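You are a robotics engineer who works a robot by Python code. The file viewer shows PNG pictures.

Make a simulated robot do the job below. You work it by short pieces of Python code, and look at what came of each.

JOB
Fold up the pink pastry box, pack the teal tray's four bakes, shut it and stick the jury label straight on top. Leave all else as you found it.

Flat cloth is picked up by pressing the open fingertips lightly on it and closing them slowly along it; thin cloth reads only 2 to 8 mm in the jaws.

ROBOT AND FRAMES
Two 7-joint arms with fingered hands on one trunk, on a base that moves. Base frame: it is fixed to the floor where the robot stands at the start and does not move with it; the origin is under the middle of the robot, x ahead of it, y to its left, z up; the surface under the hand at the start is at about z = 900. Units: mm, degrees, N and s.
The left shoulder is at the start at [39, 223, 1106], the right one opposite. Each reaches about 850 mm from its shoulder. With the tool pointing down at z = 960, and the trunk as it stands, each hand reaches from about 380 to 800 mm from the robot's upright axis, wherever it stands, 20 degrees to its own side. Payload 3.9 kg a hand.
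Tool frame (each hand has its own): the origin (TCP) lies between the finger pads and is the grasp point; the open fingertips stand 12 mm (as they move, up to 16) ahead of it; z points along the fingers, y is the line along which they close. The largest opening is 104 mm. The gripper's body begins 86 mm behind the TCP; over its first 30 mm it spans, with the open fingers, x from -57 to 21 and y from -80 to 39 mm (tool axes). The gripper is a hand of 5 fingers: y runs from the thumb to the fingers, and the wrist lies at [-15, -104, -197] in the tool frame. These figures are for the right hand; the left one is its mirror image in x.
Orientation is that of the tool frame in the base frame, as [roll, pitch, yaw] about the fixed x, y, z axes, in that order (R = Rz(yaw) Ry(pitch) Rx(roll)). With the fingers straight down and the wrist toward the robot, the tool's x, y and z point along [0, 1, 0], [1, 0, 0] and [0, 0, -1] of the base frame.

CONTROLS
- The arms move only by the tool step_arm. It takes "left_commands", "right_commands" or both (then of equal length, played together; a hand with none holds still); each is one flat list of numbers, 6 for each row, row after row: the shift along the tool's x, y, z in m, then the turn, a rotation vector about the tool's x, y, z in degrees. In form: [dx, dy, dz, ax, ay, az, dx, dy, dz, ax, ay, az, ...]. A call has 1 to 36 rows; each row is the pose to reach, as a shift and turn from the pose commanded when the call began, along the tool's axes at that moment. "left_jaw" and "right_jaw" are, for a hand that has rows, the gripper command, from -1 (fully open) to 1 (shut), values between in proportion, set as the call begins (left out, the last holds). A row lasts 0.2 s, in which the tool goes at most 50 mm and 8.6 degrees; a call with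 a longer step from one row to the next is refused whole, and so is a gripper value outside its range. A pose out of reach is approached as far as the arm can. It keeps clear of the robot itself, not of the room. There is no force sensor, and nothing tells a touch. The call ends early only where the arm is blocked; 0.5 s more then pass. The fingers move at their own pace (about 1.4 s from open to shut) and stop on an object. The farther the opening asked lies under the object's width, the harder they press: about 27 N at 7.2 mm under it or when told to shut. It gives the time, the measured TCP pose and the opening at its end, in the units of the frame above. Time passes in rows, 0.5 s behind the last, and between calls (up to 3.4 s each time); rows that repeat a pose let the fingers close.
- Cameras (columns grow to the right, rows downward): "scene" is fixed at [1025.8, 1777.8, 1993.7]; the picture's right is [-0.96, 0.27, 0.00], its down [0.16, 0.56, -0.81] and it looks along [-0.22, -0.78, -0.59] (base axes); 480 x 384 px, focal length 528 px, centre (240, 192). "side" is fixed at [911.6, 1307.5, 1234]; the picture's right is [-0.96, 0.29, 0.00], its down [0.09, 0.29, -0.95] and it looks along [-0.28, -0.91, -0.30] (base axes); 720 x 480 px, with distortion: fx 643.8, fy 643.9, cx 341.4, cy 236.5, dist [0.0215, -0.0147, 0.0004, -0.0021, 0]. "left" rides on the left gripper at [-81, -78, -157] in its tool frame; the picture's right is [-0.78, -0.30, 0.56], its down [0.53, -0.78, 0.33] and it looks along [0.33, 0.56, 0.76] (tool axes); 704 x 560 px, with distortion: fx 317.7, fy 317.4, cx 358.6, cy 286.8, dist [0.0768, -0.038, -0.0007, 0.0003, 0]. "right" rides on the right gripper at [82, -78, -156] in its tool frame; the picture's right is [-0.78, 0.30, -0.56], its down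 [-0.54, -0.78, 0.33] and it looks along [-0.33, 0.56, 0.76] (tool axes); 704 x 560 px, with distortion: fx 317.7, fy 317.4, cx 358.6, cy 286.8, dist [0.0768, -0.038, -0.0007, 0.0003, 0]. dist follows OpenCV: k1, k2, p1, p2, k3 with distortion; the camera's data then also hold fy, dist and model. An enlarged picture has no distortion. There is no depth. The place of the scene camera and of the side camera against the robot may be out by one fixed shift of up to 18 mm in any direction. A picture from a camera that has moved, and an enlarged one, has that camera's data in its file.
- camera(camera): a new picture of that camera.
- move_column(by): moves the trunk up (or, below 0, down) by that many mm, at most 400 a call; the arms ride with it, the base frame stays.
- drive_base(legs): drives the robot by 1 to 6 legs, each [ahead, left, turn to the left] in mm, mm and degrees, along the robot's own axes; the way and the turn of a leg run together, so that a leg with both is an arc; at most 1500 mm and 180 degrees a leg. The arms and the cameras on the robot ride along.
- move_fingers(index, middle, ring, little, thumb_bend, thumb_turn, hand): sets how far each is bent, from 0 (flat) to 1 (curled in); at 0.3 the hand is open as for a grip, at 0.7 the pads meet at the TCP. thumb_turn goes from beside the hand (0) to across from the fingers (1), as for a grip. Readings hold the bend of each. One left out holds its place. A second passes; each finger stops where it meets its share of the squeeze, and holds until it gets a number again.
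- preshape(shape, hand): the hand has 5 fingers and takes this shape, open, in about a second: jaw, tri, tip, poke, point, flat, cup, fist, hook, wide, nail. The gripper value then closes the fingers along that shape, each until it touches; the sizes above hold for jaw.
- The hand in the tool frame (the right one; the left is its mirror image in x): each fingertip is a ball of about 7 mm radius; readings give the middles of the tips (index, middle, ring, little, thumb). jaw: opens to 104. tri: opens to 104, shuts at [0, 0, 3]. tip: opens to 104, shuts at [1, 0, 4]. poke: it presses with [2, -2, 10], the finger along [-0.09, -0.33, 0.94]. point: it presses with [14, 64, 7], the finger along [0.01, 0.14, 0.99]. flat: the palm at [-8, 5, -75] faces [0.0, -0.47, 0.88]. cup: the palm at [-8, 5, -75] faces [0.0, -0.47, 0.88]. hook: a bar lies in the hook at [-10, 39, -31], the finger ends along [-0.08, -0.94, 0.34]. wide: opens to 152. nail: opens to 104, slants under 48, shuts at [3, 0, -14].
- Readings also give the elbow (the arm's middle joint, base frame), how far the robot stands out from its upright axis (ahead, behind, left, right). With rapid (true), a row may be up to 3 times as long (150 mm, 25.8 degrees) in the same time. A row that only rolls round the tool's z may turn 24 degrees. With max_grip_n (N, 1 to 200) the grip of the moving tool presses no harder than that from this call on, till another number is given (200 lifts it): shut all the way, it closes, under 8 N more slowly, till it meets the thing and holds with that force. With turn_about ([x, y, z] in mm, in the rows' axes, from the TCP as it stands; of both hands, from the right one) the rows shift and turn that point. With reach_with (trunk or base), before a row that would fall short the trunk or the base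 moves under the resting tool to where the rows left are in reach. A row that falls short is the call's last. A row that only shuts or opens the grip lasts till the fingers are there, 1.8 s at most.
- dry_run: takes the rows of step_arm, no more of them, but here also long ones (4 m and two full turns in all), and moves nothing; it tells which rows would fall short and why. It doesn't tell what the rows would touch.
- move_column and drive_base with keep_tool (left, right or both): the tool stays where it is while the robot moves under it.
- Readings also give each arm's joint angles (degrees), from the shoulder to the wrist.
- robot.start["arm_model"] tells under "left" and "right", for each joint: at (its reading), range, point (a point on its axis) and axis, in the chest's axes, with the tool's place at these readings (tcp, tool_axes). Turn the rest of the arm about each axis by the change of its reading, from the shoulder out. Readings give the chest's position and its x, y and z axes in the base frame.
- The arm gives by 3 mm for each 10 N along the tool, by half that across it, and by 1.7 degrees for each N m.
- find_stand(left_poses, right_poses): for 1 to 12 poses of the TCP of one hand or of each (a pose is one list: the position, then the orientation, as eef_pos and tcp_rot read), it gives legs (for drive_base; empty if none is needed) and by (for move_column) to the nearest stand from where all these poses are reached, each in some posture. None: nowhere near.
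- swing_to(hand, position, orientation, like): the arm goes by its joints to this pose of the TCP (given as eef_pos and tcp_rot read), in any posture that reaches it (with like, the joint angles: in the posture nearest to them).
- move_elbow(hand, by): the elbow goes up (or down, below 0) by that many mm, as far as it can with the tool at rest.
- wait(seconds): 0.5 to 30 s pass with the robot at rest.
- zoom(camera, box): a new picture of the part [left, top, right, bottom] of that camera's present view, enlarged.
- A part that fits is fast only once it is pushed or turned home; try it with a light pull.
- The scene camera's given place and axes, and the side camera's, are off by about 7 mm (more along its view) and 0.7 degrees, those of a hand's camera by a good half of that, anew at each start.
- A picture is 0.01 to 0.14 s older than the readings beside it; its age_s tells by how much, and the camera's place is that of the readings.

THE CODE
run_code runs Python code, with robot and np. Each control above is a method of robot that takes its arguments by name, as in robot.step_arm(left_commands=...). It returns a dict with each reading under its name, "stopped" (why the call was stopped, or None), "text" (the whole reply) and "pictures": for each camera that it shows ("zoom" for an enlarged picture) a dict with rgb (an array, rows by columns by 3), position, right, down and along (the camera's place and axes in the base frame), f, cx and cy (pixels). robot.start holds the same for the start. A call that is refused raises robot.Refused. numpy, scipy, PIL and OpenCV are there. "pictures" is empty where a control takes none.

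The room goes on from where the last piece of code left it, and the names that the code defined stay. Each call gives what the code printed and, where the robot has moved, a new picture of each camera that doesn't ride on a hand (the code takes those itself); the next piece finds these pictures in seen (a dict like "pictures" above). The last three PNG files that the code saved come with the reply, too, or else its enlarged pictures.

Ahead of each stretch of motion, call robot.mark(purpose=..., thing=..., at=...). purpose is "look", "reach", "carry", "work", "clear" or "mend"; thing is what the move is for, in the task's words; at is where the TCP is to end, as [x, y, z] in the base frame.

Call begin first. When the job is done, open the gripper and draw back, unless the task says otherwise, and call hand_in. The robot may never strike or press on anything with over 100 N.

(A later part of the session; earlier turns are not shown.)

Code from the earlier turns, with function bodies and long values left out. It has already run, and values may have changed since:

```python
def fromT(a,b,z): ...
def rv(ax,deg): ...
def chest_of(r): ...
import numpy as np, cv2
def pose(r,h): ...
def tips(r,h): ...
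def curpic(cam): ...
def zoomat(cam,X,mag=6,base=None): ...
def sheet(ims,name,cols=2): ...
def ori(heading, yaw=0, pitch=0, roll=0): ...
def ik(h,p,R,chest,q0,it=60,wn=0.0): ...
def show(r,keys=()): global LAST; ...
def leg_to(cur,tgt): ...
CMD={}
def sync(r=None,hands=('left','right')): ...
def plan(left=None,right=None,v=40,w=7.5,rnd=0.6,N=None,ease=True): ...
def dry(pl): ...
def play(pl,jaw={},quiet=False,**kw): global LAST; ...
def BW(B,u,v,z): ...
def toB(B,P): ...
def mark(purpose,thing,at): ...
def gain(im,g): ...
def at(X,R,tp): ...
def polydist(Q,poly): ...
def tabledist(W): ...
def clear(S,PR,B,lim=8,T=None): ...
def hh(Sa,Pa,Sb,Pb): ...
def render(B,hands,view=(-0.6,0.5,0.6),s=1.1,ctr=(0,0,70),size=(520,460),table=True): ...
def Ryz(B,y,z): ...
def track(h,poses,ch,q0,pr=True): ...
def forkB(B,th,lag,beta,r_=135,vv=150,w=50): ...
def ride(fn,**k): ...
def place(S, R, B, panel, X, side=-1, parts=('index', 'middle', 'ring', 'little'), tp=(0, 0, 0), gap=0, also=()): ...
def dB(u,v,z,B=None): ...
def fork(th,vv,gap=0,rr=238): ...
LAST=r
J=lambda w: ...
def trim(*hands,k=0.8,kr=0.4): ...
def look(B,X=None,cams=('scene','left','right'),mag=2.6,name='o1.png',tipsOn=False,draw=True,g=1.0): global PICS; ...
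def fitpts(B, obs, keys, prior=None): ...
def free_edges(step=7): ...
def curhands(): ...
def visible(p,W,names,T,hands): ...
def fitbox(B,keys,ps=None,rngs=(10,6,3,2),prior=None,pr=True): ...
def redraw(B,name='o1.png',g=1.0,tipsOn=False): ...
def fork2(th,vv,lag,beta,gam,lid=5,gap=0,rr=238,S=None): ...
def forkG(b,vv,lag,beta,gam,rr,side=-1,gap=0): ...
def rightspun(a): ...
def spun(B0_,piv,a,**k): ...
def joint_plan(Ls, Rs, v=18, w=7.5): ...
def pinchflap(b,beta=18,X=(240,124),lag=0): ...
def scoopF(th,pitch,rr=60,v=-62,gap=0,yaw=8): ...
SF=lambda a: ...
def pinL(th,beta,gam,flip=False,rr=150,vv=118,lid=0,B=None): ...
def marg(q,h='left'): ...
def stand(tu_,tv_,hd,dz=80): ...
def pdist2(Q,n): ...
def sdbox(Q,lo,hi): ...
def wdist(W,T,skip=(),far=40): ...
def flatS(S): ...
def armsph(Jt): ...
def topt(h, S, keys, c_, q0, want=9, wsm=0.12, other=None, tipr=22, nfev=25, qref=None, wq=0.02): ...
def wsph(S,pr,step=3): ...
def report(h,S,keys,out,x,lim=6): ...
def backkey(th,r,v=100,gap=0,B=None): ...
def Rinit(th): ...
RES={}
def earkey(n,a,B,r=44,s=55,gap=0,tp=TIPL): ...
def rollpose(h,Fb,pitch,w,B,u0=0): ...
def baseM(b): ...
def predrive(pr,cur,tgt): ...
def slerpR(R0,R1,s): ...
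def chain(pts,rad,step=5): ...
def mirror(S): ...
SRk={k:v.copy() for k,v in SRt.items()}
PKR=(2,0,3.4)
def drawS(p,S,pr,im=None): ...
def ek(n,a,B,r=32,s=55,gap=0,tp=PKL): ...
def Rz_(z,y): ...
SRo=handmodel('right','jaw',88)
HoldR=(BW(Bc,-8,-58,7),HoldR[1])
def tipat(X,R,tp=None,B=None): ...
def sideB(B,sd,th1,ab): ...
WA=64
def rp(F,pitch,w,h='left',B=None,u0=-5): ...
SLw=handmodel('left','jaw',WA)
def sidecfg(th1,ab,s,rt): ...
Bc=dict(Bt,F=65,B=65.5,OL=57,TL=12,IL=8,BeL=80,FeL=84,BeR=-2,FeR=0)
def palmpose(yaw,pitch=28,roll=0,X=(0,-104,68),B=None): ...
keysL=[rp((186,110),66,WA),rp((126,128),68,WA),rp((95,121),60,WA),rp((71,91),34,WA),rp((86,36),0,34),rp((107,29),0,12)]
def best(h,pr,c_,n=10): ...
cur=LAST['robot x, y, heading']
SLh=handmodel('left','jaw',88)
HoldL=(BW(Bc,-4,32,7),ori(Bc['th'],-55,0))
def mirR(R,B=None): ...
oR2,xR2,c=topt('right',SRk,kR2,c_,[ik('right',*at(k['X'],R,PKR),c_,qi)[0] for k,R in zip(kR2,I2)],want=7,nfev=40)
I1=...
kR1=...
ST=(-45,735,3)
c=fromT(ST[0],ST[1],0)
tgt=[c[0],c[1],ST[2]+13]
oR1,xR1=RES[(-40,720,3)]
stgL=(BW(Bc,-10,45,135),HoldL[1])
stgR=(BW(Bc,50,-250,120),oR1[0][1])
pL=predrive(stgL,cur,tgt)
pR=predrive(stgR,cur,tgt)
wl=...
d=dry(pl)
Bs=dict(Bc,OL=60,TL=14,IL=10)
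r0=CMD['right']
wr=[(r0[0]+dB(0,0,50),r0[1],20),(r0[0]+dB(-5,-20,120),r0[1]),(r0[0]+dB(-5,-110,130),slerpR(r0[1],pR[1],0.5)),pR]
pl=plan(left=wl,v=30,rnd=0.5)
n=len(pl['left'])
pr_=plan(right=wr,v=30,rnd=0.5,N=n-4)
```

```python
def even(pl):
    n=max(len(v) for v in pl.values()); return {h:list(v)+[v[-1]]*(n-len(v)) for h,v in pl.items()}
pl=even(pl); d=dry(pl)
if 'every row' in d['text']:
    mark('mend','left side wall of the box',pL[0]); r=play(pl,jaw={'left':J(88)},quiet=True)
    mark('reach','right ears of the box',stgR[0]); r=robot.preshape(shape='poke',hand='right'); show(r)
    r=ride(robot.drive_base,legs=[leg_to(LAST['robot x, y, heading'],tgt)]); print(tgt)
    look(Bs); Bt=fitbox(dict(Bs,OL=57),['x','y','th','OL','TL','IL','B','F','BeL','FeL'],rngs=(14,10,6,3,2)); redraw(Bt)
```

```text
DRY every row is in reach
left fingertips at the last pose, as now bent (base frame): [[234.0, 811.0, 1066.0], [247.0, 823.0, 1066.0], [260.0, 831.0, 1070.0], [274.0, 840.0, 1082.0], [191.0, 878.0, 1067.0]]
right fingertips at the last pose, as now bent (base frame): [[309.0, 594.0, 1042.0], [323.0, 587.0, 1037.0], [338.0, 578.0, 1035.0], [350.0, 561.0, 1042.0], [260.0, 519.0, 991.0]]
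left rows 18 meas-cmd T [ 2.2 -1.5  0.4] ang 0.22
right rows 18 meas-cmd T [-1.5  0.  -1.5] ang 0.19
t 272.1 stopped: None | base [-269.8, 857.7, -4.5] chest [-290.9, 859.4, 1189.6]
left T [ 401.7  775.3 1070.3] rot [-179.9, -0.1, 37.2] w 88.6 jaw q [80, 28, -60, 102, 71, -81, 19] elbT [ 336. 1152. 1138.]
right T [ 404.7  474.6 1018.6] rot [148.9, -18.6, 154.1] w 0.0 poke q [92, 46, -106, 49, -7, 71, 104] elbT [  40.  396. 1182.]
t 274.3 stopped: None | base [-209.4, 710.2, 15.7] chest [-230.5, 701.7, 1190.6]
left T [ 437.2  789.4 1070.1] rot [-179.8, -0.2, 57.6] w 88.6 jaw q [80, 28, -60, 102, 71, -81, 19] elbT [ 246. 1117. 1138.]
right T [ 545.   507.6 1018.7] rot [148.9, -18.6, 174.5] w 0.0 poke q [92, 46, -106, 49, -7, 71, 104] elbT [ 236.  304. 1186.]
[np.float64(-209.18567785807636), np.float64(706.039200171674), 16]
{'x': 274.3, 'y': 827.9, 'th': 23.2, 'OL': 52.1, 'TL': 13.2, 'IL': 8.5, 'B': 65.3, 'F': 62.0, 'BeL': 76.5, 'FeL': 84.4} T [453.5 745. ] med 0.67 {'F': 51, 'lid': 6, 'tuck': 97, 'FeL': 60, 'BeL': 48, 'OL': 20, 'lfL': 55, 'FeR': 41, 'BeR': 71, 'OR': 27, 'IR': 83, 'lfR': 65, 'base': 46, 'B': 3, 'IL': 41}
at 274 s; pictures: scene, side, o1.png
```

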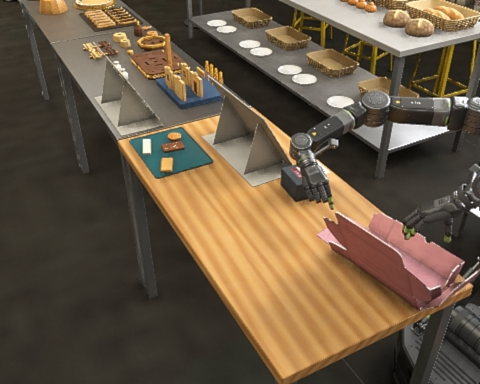

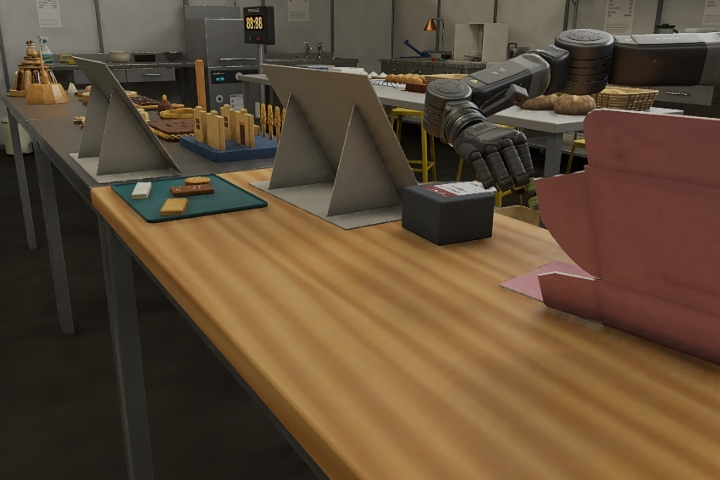

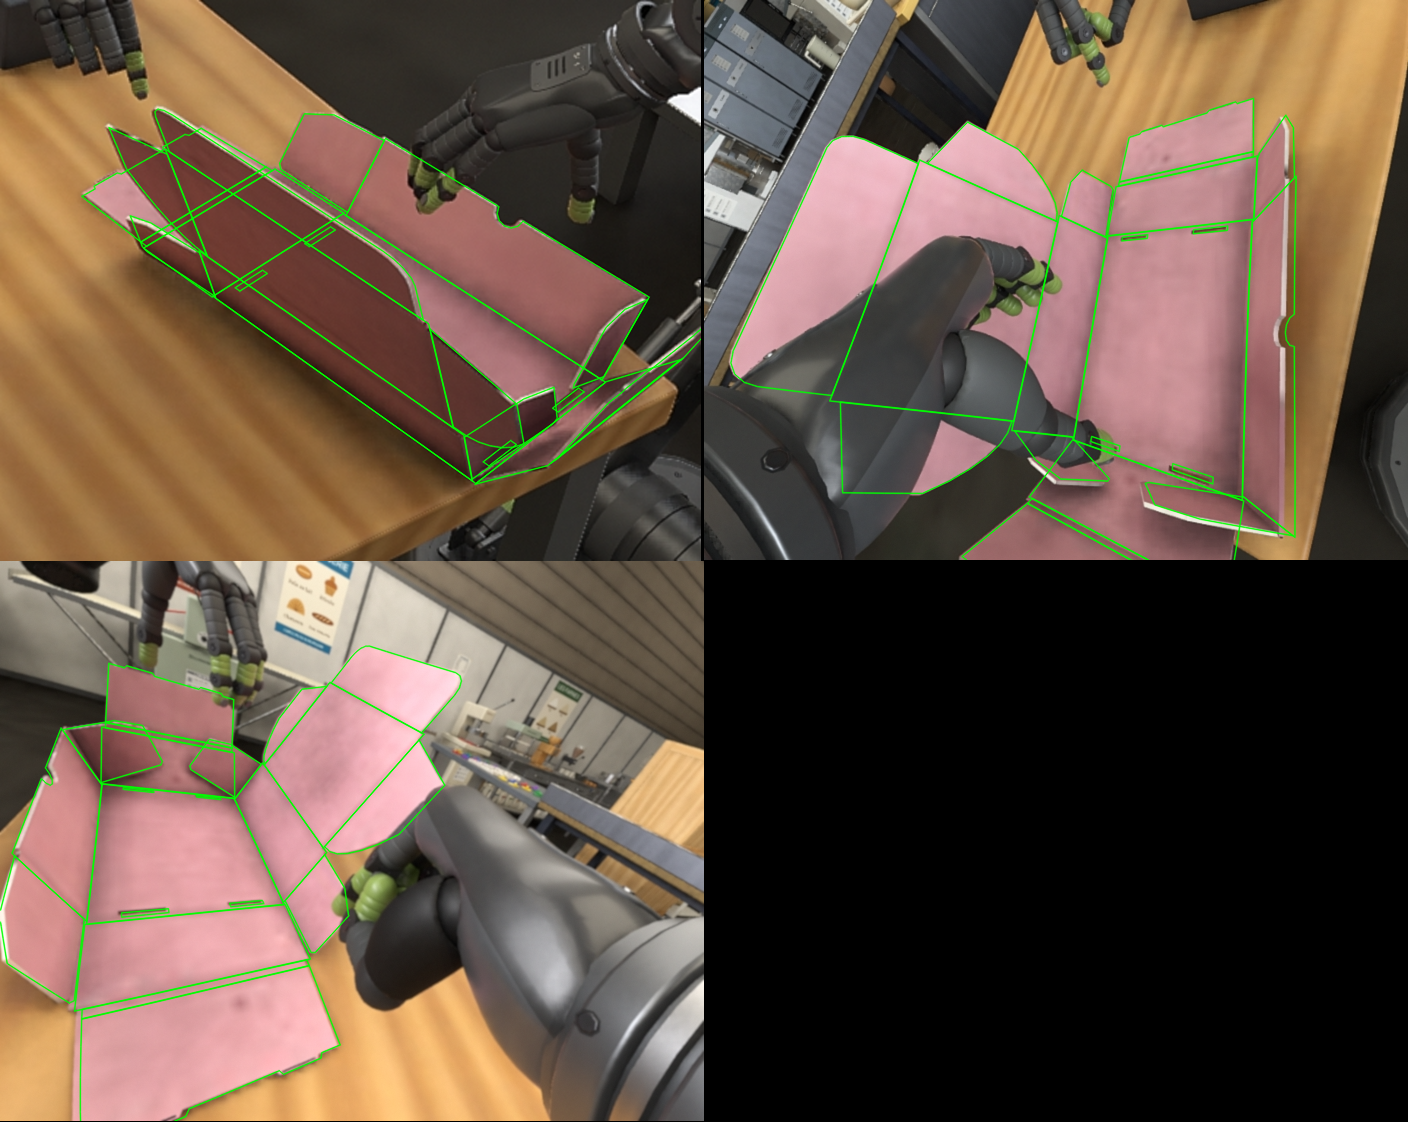

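```python
Bc=dict(Bt,F=66,BeR=-2,FeR=0,x=275.0,y=828.2,th=23.1); ch=chest_of(LAST); qR=np.array(LAST['right_joint angles'])
HoldL=(BW(Bc,-4,32,7),ori(Bc['th'],-55,0)); oth=wsph(SLh,HoldL)
kR1=[ek('BeR',-2,Bc,gap=7,tp=PKR,r=40,s=58)]+[ek('BeR',a,dict(Bc,B=b),tp=PKR,r=r_) for a,b,r_ in ((38,71,36),(80,69,33),(120,65,31),(162,62,30))]
oR1,xR1,c=topt('right',SRk,kR1,ch,[ik('right',*at(k['X'],o[1],PKR),ch,np.array([75,40,-75,50,-30,70,110.]))[0] for k,o in zip(kR1,oR1)],want=6,nfev=30); print(c); report('right',SRk,kR1,oR1,xR1)
B2=dict(Bc,BeR=82)
kR2=[ek('FeR',0,B2,gap=8,tp=PKR,r=36)]+[ek('FeR',a,dict(B2,F=b),tp=PKR,r=r_) for a,b,r_ in ((38,72,35),(80,70,33),(120,65,31),(160,62,30))]
oR2,xR2,c=topt('right',SRk,kR2,ch,[ik('right',*at(k['X'],o[1],PKR),ch,xR1[2])[0] for k,o in zip(kR2,oR2)],want=7,nfev=30); print(c); report('right',SRk,kR2,oR2,xR2)
trim('left','right')
wl=[(BW(Bc,-4,32,90),HoldL[1]),(BW(Bc,-4,32,24),HoldL[1]),(HoldL[0],HoldL[1],7)]
wr=[(oR1[0][0]+dB(14,-42,22),oR1[0][1]),(oR1[0][0],oR1[0][1],14)]
pl=even(plan(left=wl,right=wr,v=26)); d=dry(pl)
print([clear(SLh,p,Bc,6) for p in pl['left']]); print([clear(SRk,p,Bc,6) for p in pl['right']])
tR=lambda X,R:tipat(X,R,PKR)
hop=[(oR1[3][0]+dB(0,0,3),oR1[3][1],22),(oR1[2][0]+dB(0,0,10),oR1[2][1],24),(*tR((5,-165,85),slerpR(oR1[2][1],oR2[0][1],0.3)),32),(*tR((-70,-195,110),slerpR(oR1[2][1],oR2[0][1],0.6)),35),(*tR((-130,-190,92),oR2[0][1]),30),(*oR2[0],20)]
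d=dry(plan(right=wr+oR1[1:]+hop+oR2[1:],v=45,rnd=0.3,ease=False))
```

```text
6.744037737585501
('BeR', -2) q [71, 30, -71, 33, -32, 66, 106] m31 z [0.08, 0.62, -0.78] y [0.61, 0.59, 0.53] {'index/BeR': 0.6, 'thumb/BeR': 4.1}
('BeR', 38) q [69, 34, -70, 42, -30, 72, 104] m40 z [0.0, 0.67, -0.75] y [0.49, 0.65, 0.58] {'index/BeR': 0.5}
('BeR', 80) q [66, 39, -69, 56, -29, 67, 100] m48 z [0.03, 0.67, -0.74] y [0.38, 0.68, 0.63] {'index/BeR': 0.5}
('BeR', 120) q [64, 38, -69, 62, -30, 59, 96] m56 z [0.12, 0.66, -0.75] y [0.3, 0.69, 0.66] {'index/BeR': 0.5}
('BeR', 162) q [63, 35, -68, 63, -32, 52, 89] m58 z [0.24, 0.62, -0.74] y [0.24, 0.7, 0.67] {'index/BeR': 0.5, 'ring/BeR': 5.6}
5.088126854515616
('FeR', 0) q [26, 72, -47, 107, -20, 39, 51] m37 z [0.57, 0.49, -0.66] y [-0.0, 0.81, 0.59] {'middle/FeR': 3.7}
('FeR', 38) q [36, 68, -52, 103, -24, 35, 59] m41 z [0.59, 0.46, -0.66] y [0.06, 0.79, 0.6] {'index/FeR': 0.5, 'middle/FeR': 4.1}
('FeR', 80) q [44, 61, -56, 97, -29, 40, 66] m47 z [0.53, 0.53, -0.66] y [0.0, 0.78, 0.63] {'index/FeR': 0.5}
('FeR', 120) q [48, 56, -59, 95, -32, 45, 71] m49 z [0.43, 0.6, -0.68] y [-0.06, 0.77, 0.64] {'index/FeR': 0.5}
('FeR', 160) q [51, 54, -64, 96, -34, 48, 73] m48 z [0.33, 0.63, -0.71] y [-0.12, 0.77, 0.62] {'index/FeR': 0.5, 'thumb/FeR': 3.7}
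DRY right hand would fall short: row 5, 6 (row 5: joint 4 at its end (1 is at the shoulder); short by 7.0 mm and 0.0 degrees; another posture of the arm reaches the last pose; with reach_with the robot looks for a place from which the rows are in reach)
left fingertips at the last pose, as now bent (base frame): [[301.0, 823.0, 903.0], [310.0, 838.0, 903.0], [318.0, 851.0, 907.0], [326.0, 865.0, 922.0], [216.0, 883.0, 904.0]]
right fingertips at the last pose, as now bent (base frame): [[449.0, 709.0, 930.0], [467.0, 674.0, 963.0], [482.0, 664.0, 963.0], [493.0, 656.0, 963.0], [452.0, 681.0, 964.0]]
[{}, {}, {}, {}, {}, {}, {}, {'index/base': -0.3, 'middle/base': 0.0, 'ring/base': 1.8, 'thumb/base': 0.5, 'index/table': 2.7, 'middle/table': 3.0, 'ring/table': 4.8, 'thumb/table': 3.5}, {'index/base': -6.4, 'middle/base': -6.1, 'ring/base': -4.3, 'thumb/base': -5.6, 'index/table': -3.4, 'middle/table': -3.1, 'ring/table': -1.3, 'thumb/table': -2.6}, {'index/base': -8.6, 'middle/base': -8.3, 'ring/base': -6.5, 'thumb/base': -7.8, 'index/table': -5.6, 'middle/table': -5.3, 'ring/table': -3.5, 'thumb/table': -4.8}]
[{}, {}, {}, {}, {}, {}, {}, {'index/BeR': 5.5}, {'index/BeR': 1.5}, {'index/BeR': 0.6, 'thumb/BeR': 4.1}]
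DRY right hand would fall short: row 3 (row 3: the arm is stretched; short by 12.0 mm and 1.0 degrees; another posture of the arm reaches the last pose; with reach_with the robot looks for a place from which the rows are in reach)
right fingertips at the last pose, as now bent (base frame): [[240.0, 735.0, 940.0], [249.0, 700.0, 977.0], [264.0, 696.0, 986.0], [276.0, 693.0, 993.0], [236.0, 701.0, 968.0]]
at 274 s; pictures: scene, side
```

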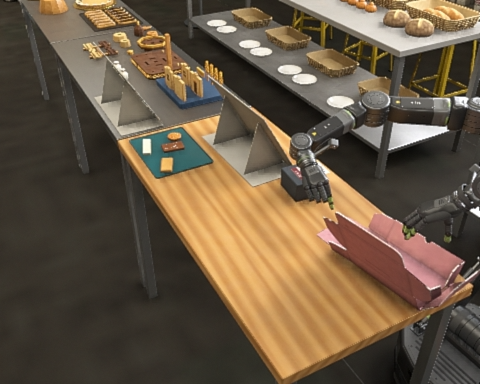

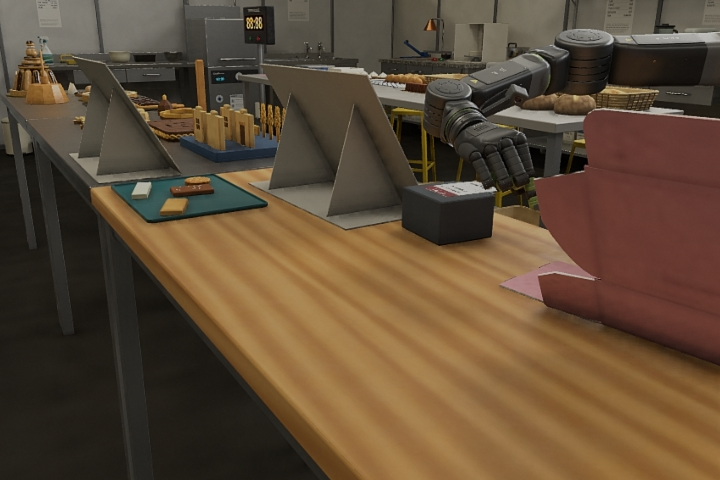

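```python
X0=toB(Bc,kR1[0]['X']); Ra=rv(dB(0,1,0),-10)@oR1[0][1]; print((rv([0,0,1],-Bc['th'])@Ra)[:,2])
wr=[tR(X0+[4,-42,18],Ra),(*tR(X0+[3,-16,3],slerpR(Ra,oR1[0][1],0.6)),16),(oR1[0][0],oR1[0][1],12)]
pl=even(plan(left=wl,right=wr,v=26)); d=dry(pl); print([clear(SRk,p,Bc,5) for p in pl['right']])
d2=dry(plan(right=wr+oR1[1:]+hop+oR2[1:],v=45,rnd=0.3,ease=False))
if 'every row' in d['text'] and 'every row' in d2['text']:
    mark('reach','back right ear of the box',oR1[0][0]); r=play(pl); look(Bc,tipsOn=True); print(toB(Bc,tips(r,'right')[0]),X0)
```

```text
[ 0.2  0.6 -0.8]
DRY every row is in reach
left fingertips at the last pose, as now bent (base frame): [[301.0, 823.0, 903.0], [310.0, 838.0, 903.0], [318.0, 851.0, 907.0], [326.0, 865.0, 922.0], [216.0, 883.0, 904.0]]
right fingertips at the last pose, as now bent (base frame): [[449.0, 709.0, 930.0], [467.0, 674.0, 963.0], [482.0, 664.0, 963.0], [493.0, 656.0, 963.0], [452.0, 681.0, 964.0]]
[{}, {}, {}, {}, {}, {}, {}, {'index/BeR': 2.3}, {'index/BeR': 0.8}, {'index/BeR': 0.6, 'thumb/BeR': 4.1}]
DRY every row is in reach
right fingertips at the last pose, as now bent (base frame): [[240.0, 735.0, 940.0], [249.0, 700.0, 977.0], [264.0, 696.0, 986.0], [276.0, 693.0, 993.0], [236.0, 701.0, 968.0]]
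t 277.4 stopped: None | base [-209.5, 710.3, 15.7] chest [-230.7, 702.4, 1190.4]
left T [447.6 774.7 912.6] rot [179.0, -0.4, 58.4] w 87.1 jaw q [63, 28, -67, 99, 55, -66, 17] elbT [ 219. 1111. 1053.]
right T [599.8 587.  933.2] rot [145.9, -19.2, 169.1] w 0.0 poke q [79, 30, -101, 33, -3, 64, 98] elbT [ 276.  381. 1121.]
>> left joints allow a turn about the tool's z of: [160.0, -170.0]
>> right joints allow a turn about the tool's z of: [60.0, 0.0]
left rows 10 meas-cmd T [ 2.9 -1.3  5.6] ang 1.12
right rows 10 meas-cmd T [ 1.9 -0.3  0.9] ang 0.24
[ 113.8 -178.5   31.3] [ 112.5 -177.4   30.3]
at 277 s; pictures: scene, side, o1.png
```

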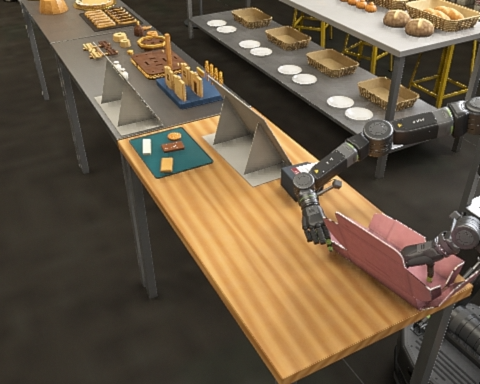

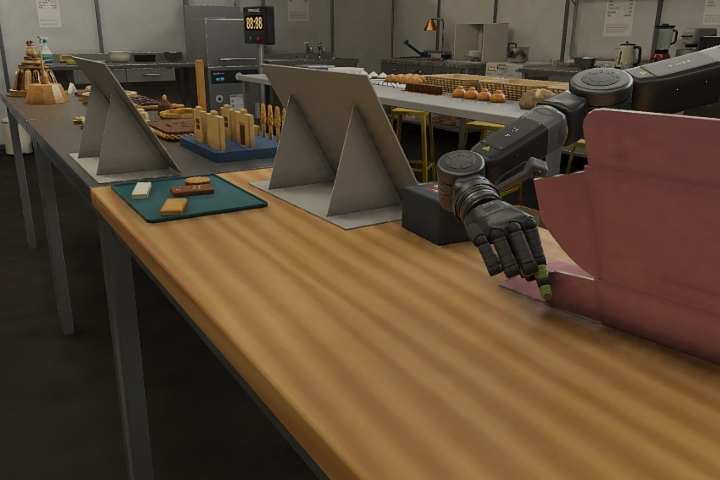

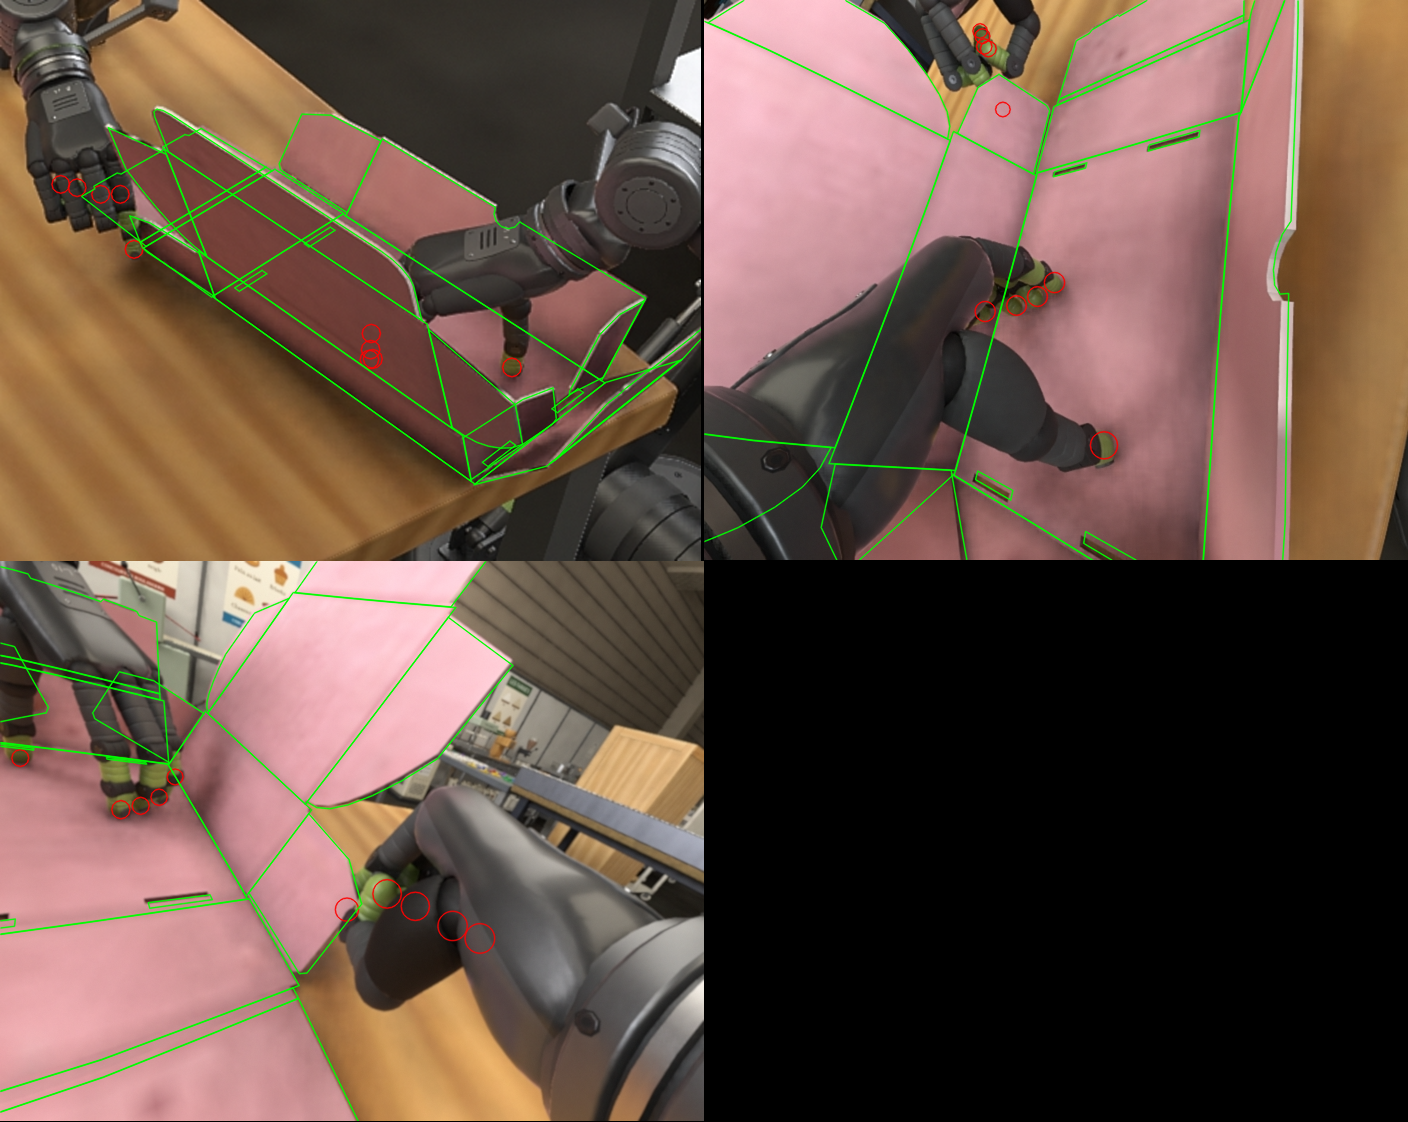

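```python
k0=ek('BeR',8,dict(Bc,B=68),tp=PKR,r=38,s=53)
pl=plan(right=[at(k0['X'],slerpR(oR1[0][1],oR1[1][1],.4),PKR)]+oR1[1:]+hop,v=13,rnd=0.4); print(len(pl['right']),[(i,clear(SRk,p,B2,3)) for i,p in enumerate(pl['right']) if i>17])
mark('work','back right ear of the box',oR1[-1][0]); r=play(pl,quiet=True)
trim('right')
stgP=tR((-5,-215,95),slerpR(oR2[2][1],palmpose(80)[1],0.6))
backR=[(oR2[3][0]+dB(0,0,3),oR2[3][1],22),(oR2[2][0]+dB(0,0,10),oR2[2][1],24),(*tR((-12,-185,70),oR2[2][1]),30),stgP]
pl=plan(right=oR2[1:]+backR,v=13,rnd=0.4); d=dry(pl)
if r['stopped'] is None and 'every row' in d['text']:
    mark('work','front right ear of the box',oR2[-1][0]); r=play(pl)
b=dict(Bc,BeR=80,FeR=82); look(b); Bt=fitbox(b,['B','F','BeR','FeR'],rngs=(14,10,6,3,2)); redraw(Bt)
```

```text
28 [(18, {}), (19, {}), (20, {}), (21, {}), (22, {}), (23, {}), (24, {}), (25, {}), (26, {}), (27, {})]
right rows 28 meas-cmd T [ 2.5  0.2 -0.3] ang 0.41
DRY every row is in reach
right fingertips at the last pose, as now bent (base frame): [[354.0, 629.0, 995.0], [363.0, 598.0, 1035.0], [379.0, 593.0, 1044.0], [391.0, 590.0, 1050.0], [349.0, 600.0, 1028.0]]
t 289.9 stopped: None | base [-209.4, 710.3, 15.7] chest [-232.2, 700.1, 1190.8]
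left T [447.8 772.6 913.2] rot [179.6, -0.4, 58.1] w 85.5 jaw q [64, 28, -68, 99, 56, -66, 18] elbT [ 220. 1110. 1061.]
right T [488.3 530.9 996.7] rot [146.4, 10.1, -170.7] w 0.0 poke q [92, 57, -106, 74, -9, 61, 72] elbT [ 187.  262. 1185.]
>> right joints allow a turn about the tool's z of: [80.0, -360.0]
right rows 23 meas-cmd T [-0.1  0.3 -1.4] ang 0.18
{'B': 61.6, 'F': 66.4, 'BeR': 75.9, 'FeR': 76.4} T [454.3 745.1] med 0.74 {'F': 31, 'B': 3, 'lid': 4, 'tuck': 66, 'FeL': 42, 'BeL': 36, 'OL': 13, 'lfL': 42, 'FeR': 66, 'BeR': 37, 'OR': 24, 'IR': 72, 'lfR': 43, 'base': 46, 'IL': 16}
at 290 s; pictures: scene, side, o1.png
```

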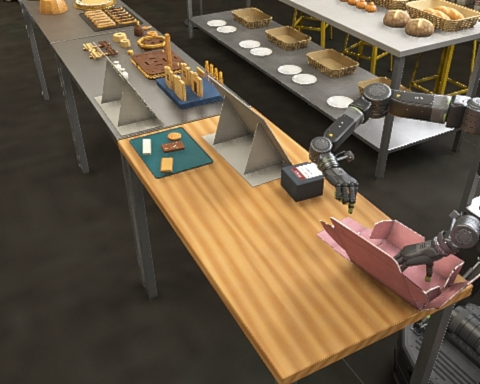

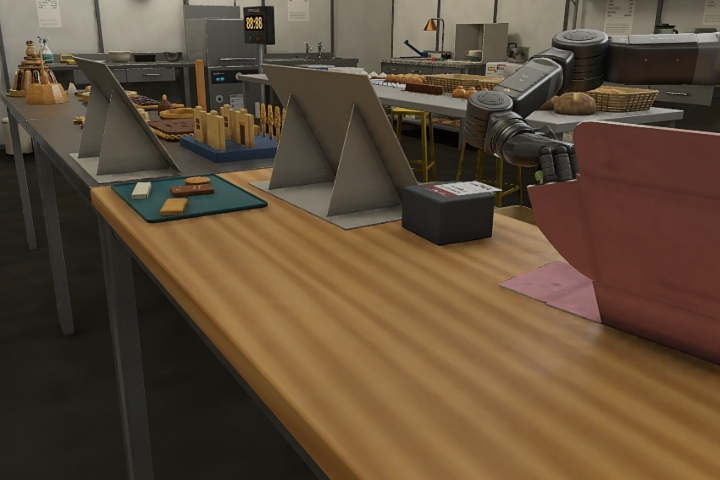

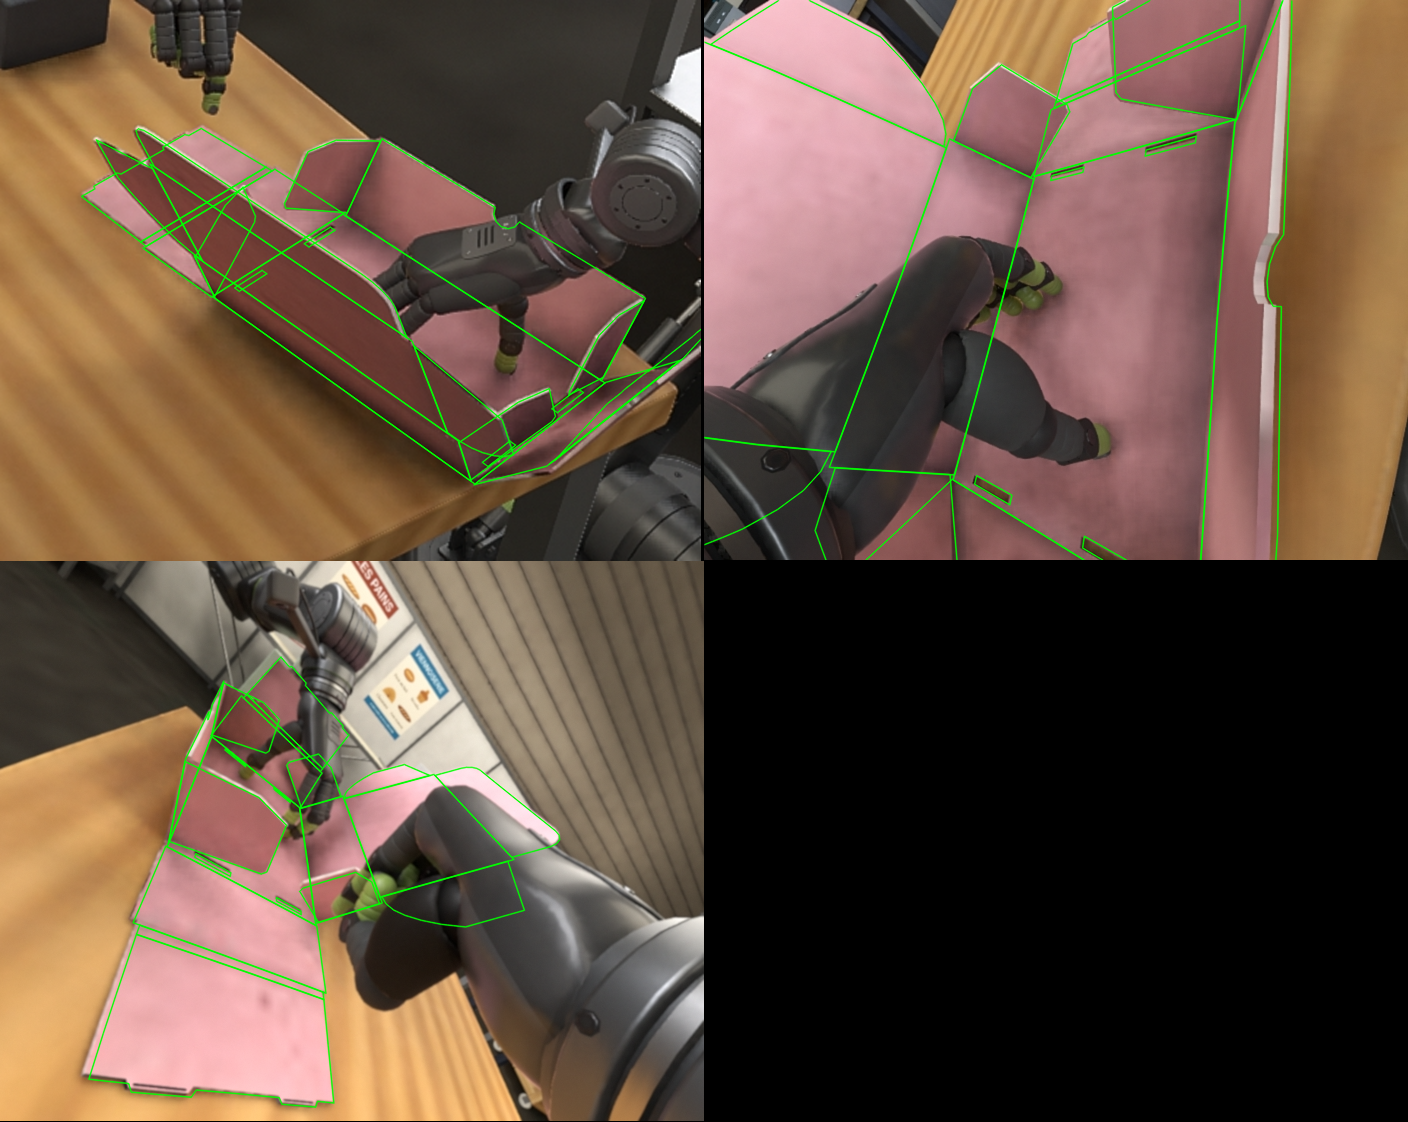

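```python
Bc=dict(Bt); mark('reach','right ears of the box',palmpose(80)[0])
r=robot.move_fingers(hand='right',index=0.47,middle=0.47,ring=0.47,little=0.47,thumb_bend=0.0,thumb_turn=0.0); show(r,('right_fingertips','right_bend'))
PR_=pose(r,'right'); X=PR_[0]+PR_[1]@[0,-10,-70]
a=zoomat('side',X,5); b=zoomat('scene',X,6); c=curpic('right'); d=curpic('left')
sheet([gain(a['rgb'],2.0),cv2.resize(gain(b['rgb'],1.5),(704,560)),gain(c['rgb'],1.3),gain(d['rgb'],1.2)],'o1.png',2)
```

```text
t 291.2 stopped: None | base [-209.4, 710.3, 15.7] chest [-232.2, 700.1, 1190.8]
left T [447.9 772.6 913.2] rot [179.6, -0.4, 58.1] w 85.5 jaw q [64, 28, -68, 99, 56, -66, 18] elbT [ 220. 1110. 1061.]
right T [488.3 531.  996.7] rot [146.4, 10.1, -170.7] w 57.1 fingers q [92, 57, -106, 74, -9, 61, 72] elbT [ 187.  262. 1185.]
right_fingertips [[4.9, 20.4, 8.1], [-10.2, 13.3, -17.8], [-25.8, 5.7, -27.4], [-39.5, 0.5, -37.8], [45.4, -37.1, -9.2]]
right_bend [0.54, 0.75, 0.78, 0.8, 0.44, 0.73]
at 291 s; pictures: scene, side, o1.png
```

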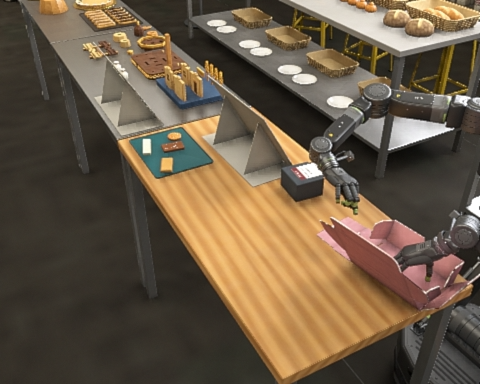

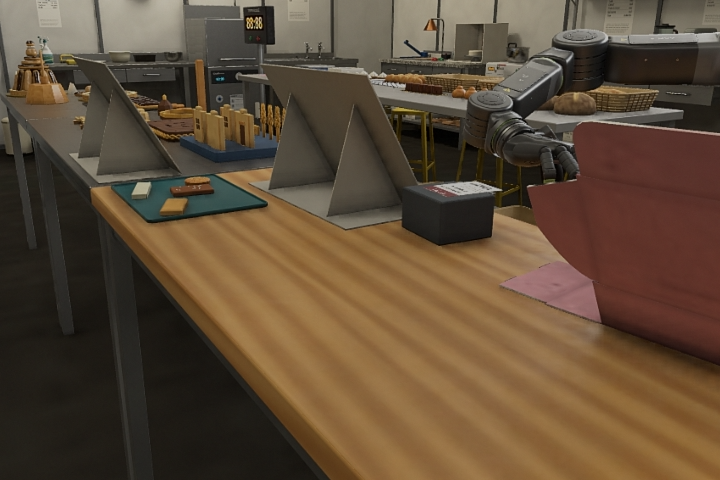

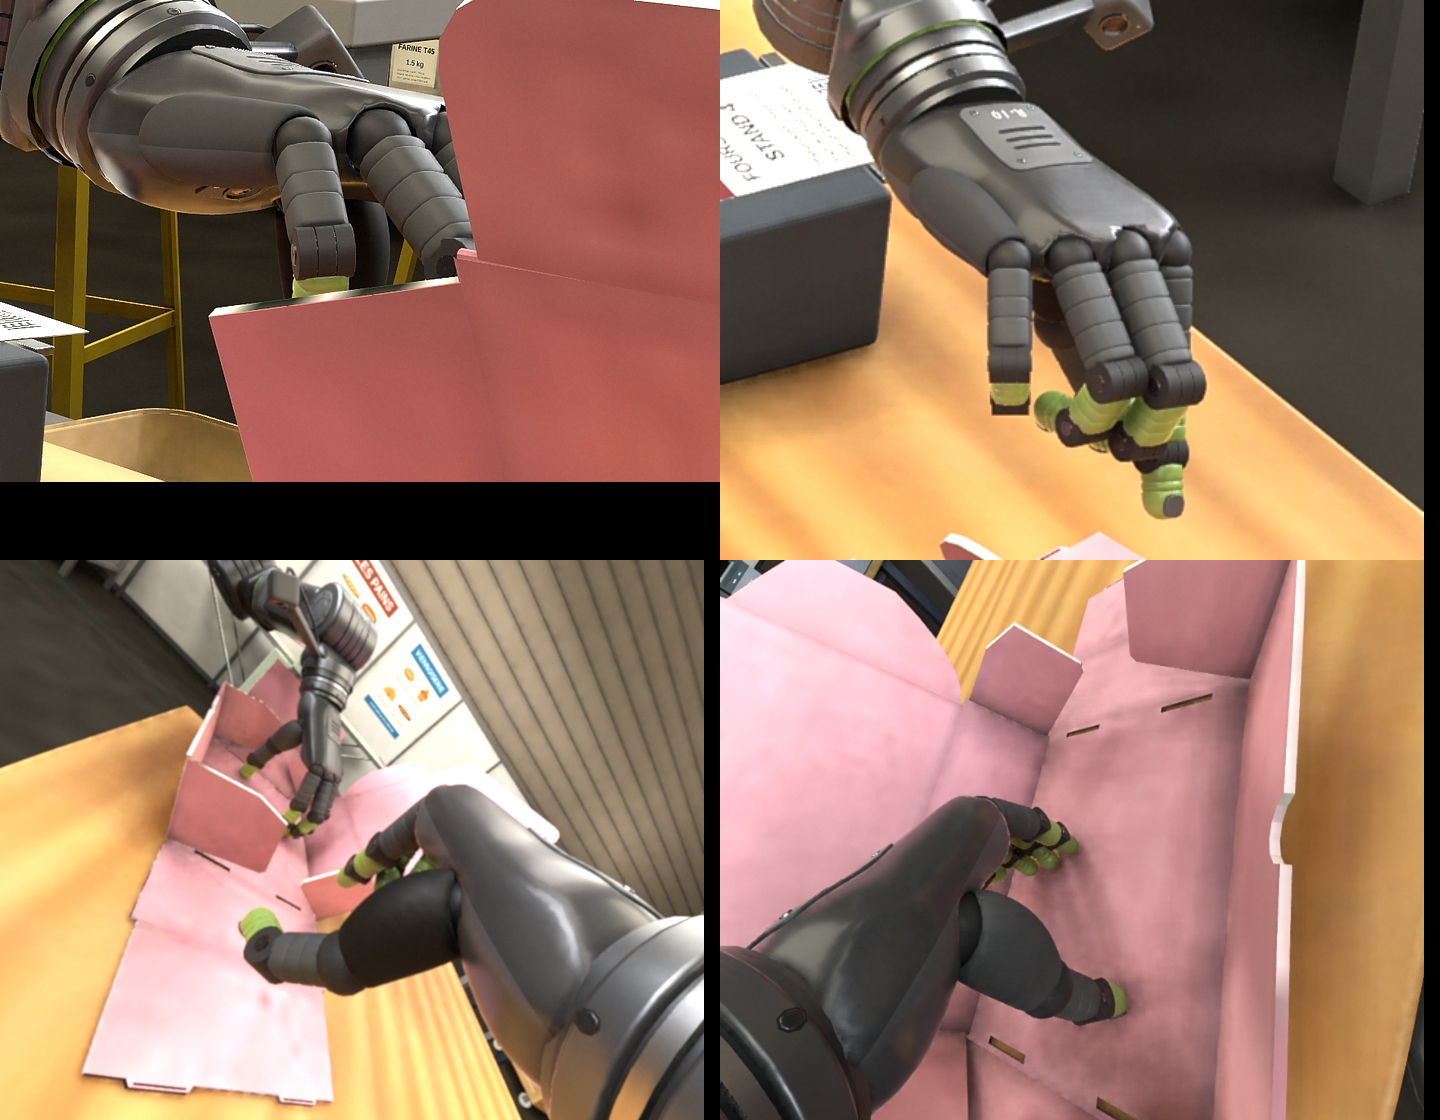

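```python
r=robot.camera(camera='right'); print(r['text'][:600])
a=zoomat('side',X,5); b=zoomat('scene',X,6); c=curpic('right')
sheet([gain(a['rgb'],2.0),cv2.resize(gain(b['rgb'],1.5),(704,560)),gain(c['rgb'],1.3)],'o1.png',2)
```

```text
taken
at 291 s; pictures: o1.png
```

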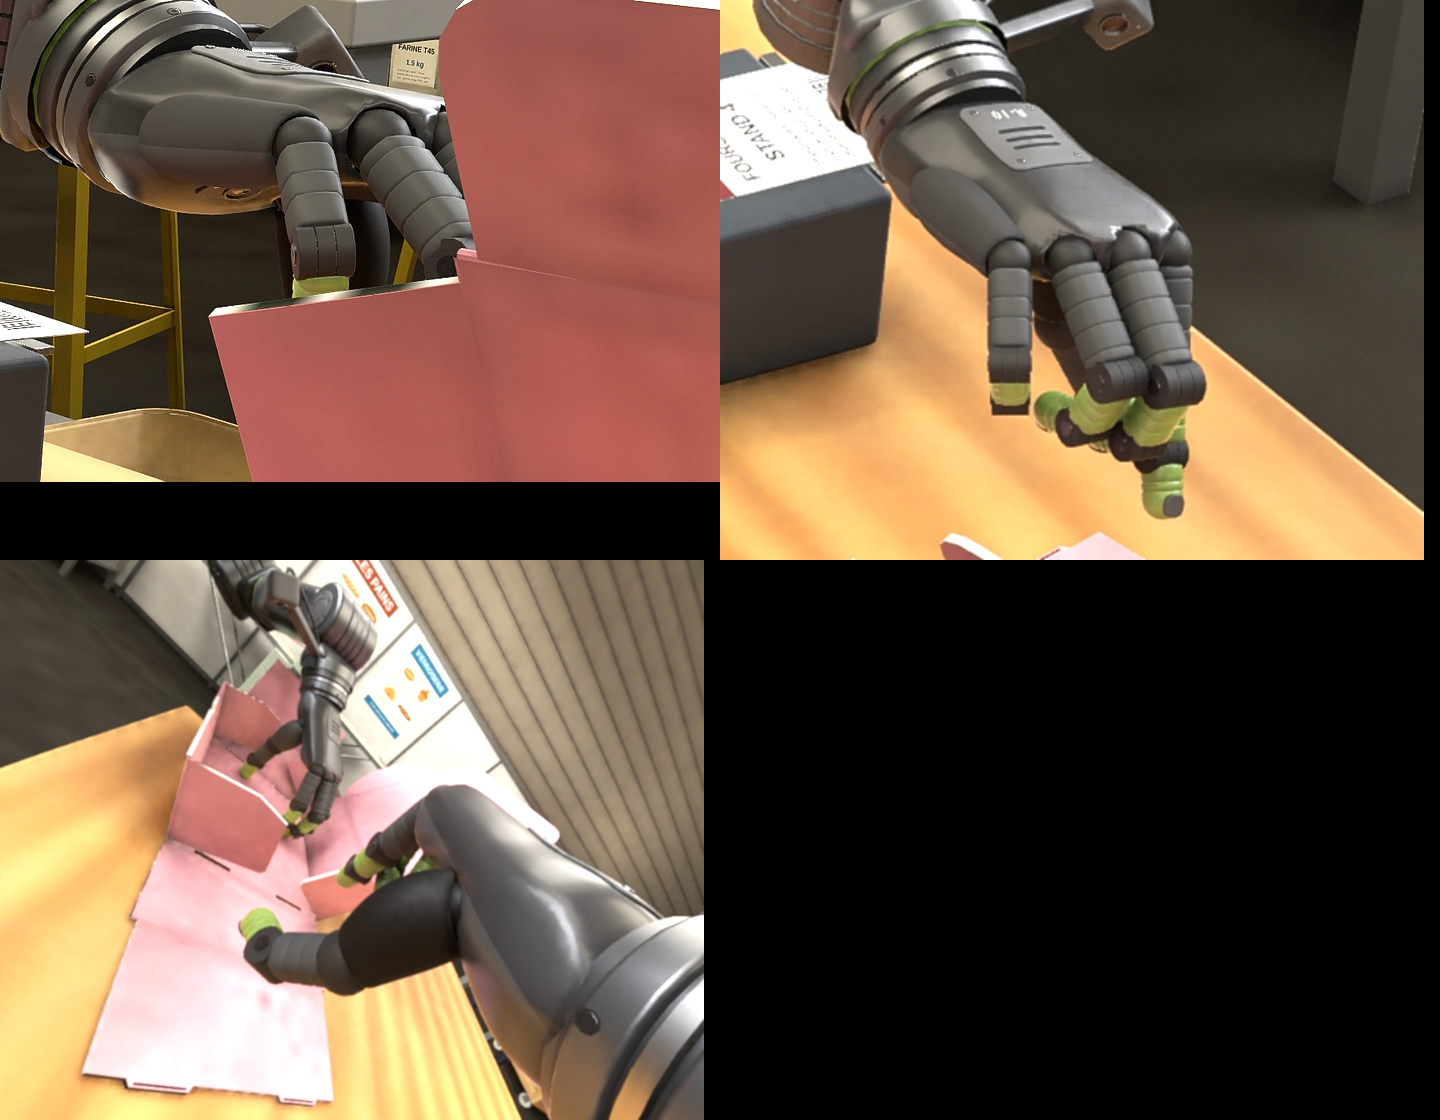

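```python
trim('right'); l0=CMD['left']
P1=palmpose(80,X=(6,-165,165)); P2=palmpose(80,X=(6,-108,150)); P3=palmpose(80,X=(6,-106,112))
wl=[(l0[0]+dB(0,0,40),l0[1],15),(BW(Bc,-10,62,125),l0[1])]
pl=even(plan(left=wl,right=[P1,P2,(*P3,14)],v=24)); d=dry(pl); d2=dry(plan(right=[P1,P2,P3,palmpose(80,X=(6,-106,62))],v=30))
print([clear(SLh,p,Bc,6) for p in pl['left']])
if 'every row' in d['text'] and 'every row' in d2['text']:
    r=play(pl); print(r['right_fingertips'],r['right_bend']); look(Bc,draw=False,tipsOn=False,g=1.2); print(toB(Bc,tips(r,'right')))
```

```text
DRY every row is in reach
left fingertips at the last pose, as now bent (base frame): [[282.0, 849.0, 1021.0], [290.0, 864.0, 1022.0], [301.0, 876.0, 1025.0], [308.0, 890.0, 1041.0], [201.0, 906.0, 1021.0]]
right fingertips at the last pose, as now bent (base frame): [[297.0, 780.0, 946.0], [316.0, 766.0, 966.0], [334.0, 759.0, 970.0], [349.0, 754.0, 978.0], [271.0, 714.0, 934.0]]
DRY every row is in reach
right fingertips at the last pose, as now bent (base frame): [[297.0, 780.0, 896.0], [316.0, 766.0, 916.0], [334.0, 759.0, 920.0], [349.0, 754.0, 928.0], [271.0, 715.0, 884.0]]
[{'index/base': -5.4, 'middle/base': -5.1, 'ring/base': -3.3, 'thumb/base': -4.6, 'index/table': -2.4, 'middle/table': -2.1, 'ring/table': -0.3, 'thumb/table': -1.6}, {'index/base': 3.5, 'middle/base': 3.8, 'ring/base': 5.7, 'thumb/base': 4.3}, {}, {}, {}, {}, {}, {}, {}, {}, {}]
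t 294.6 stopped: None | base [-209.4, 710.3, 15.7] chest [-230.4, 703.0, 1192.3]
left T [ 435.3  804.2 1024.3] rot [-180.0, -0.1, 58.0] w 89.3 jaw q [74, 32, -61, 105, 68, -77, 18] elbT [ 228. 1134. 1114.]
right T [471.1 671.7 943.6] rot [152.0, 0.1, -166.6] w 145.1 fingers q [90, 42, -110, 78, -12, 47, 84] elbT [ 252.  327. 1179.]
>> left joints allow a turn about the tool's z of: [170.0, -180.0]
>> right joints allow a turn about the tool's z of: [240.0, -360.0]
left rows 11 meas-cmd T [ 1.7 -0.2 -0.7] ang 0.14
right rows 11 meas-cmd T [ 0.4 -0.8  0.2] ang 0.32
[[6.2, 36.9, 4.7], [-11.7, 36.7, 3.5], [-27.3, 36.9, -0.2], [-44.2, 37.6, -11.9], [107.5, -45.1, -88.3]] [0.47, 0.47, 0.47, 0.48, 0.03, 0.0]
[[   3.4  -39.8   56.8]
 [  20.9  -43.6   57.8]
 [  36.1  -47.8   61.1]
 [  51.9  -55.4   71.8]
 [-116.1 -137.2  100.2]]
at 295 s; pictures: scene, side, o1.png
```

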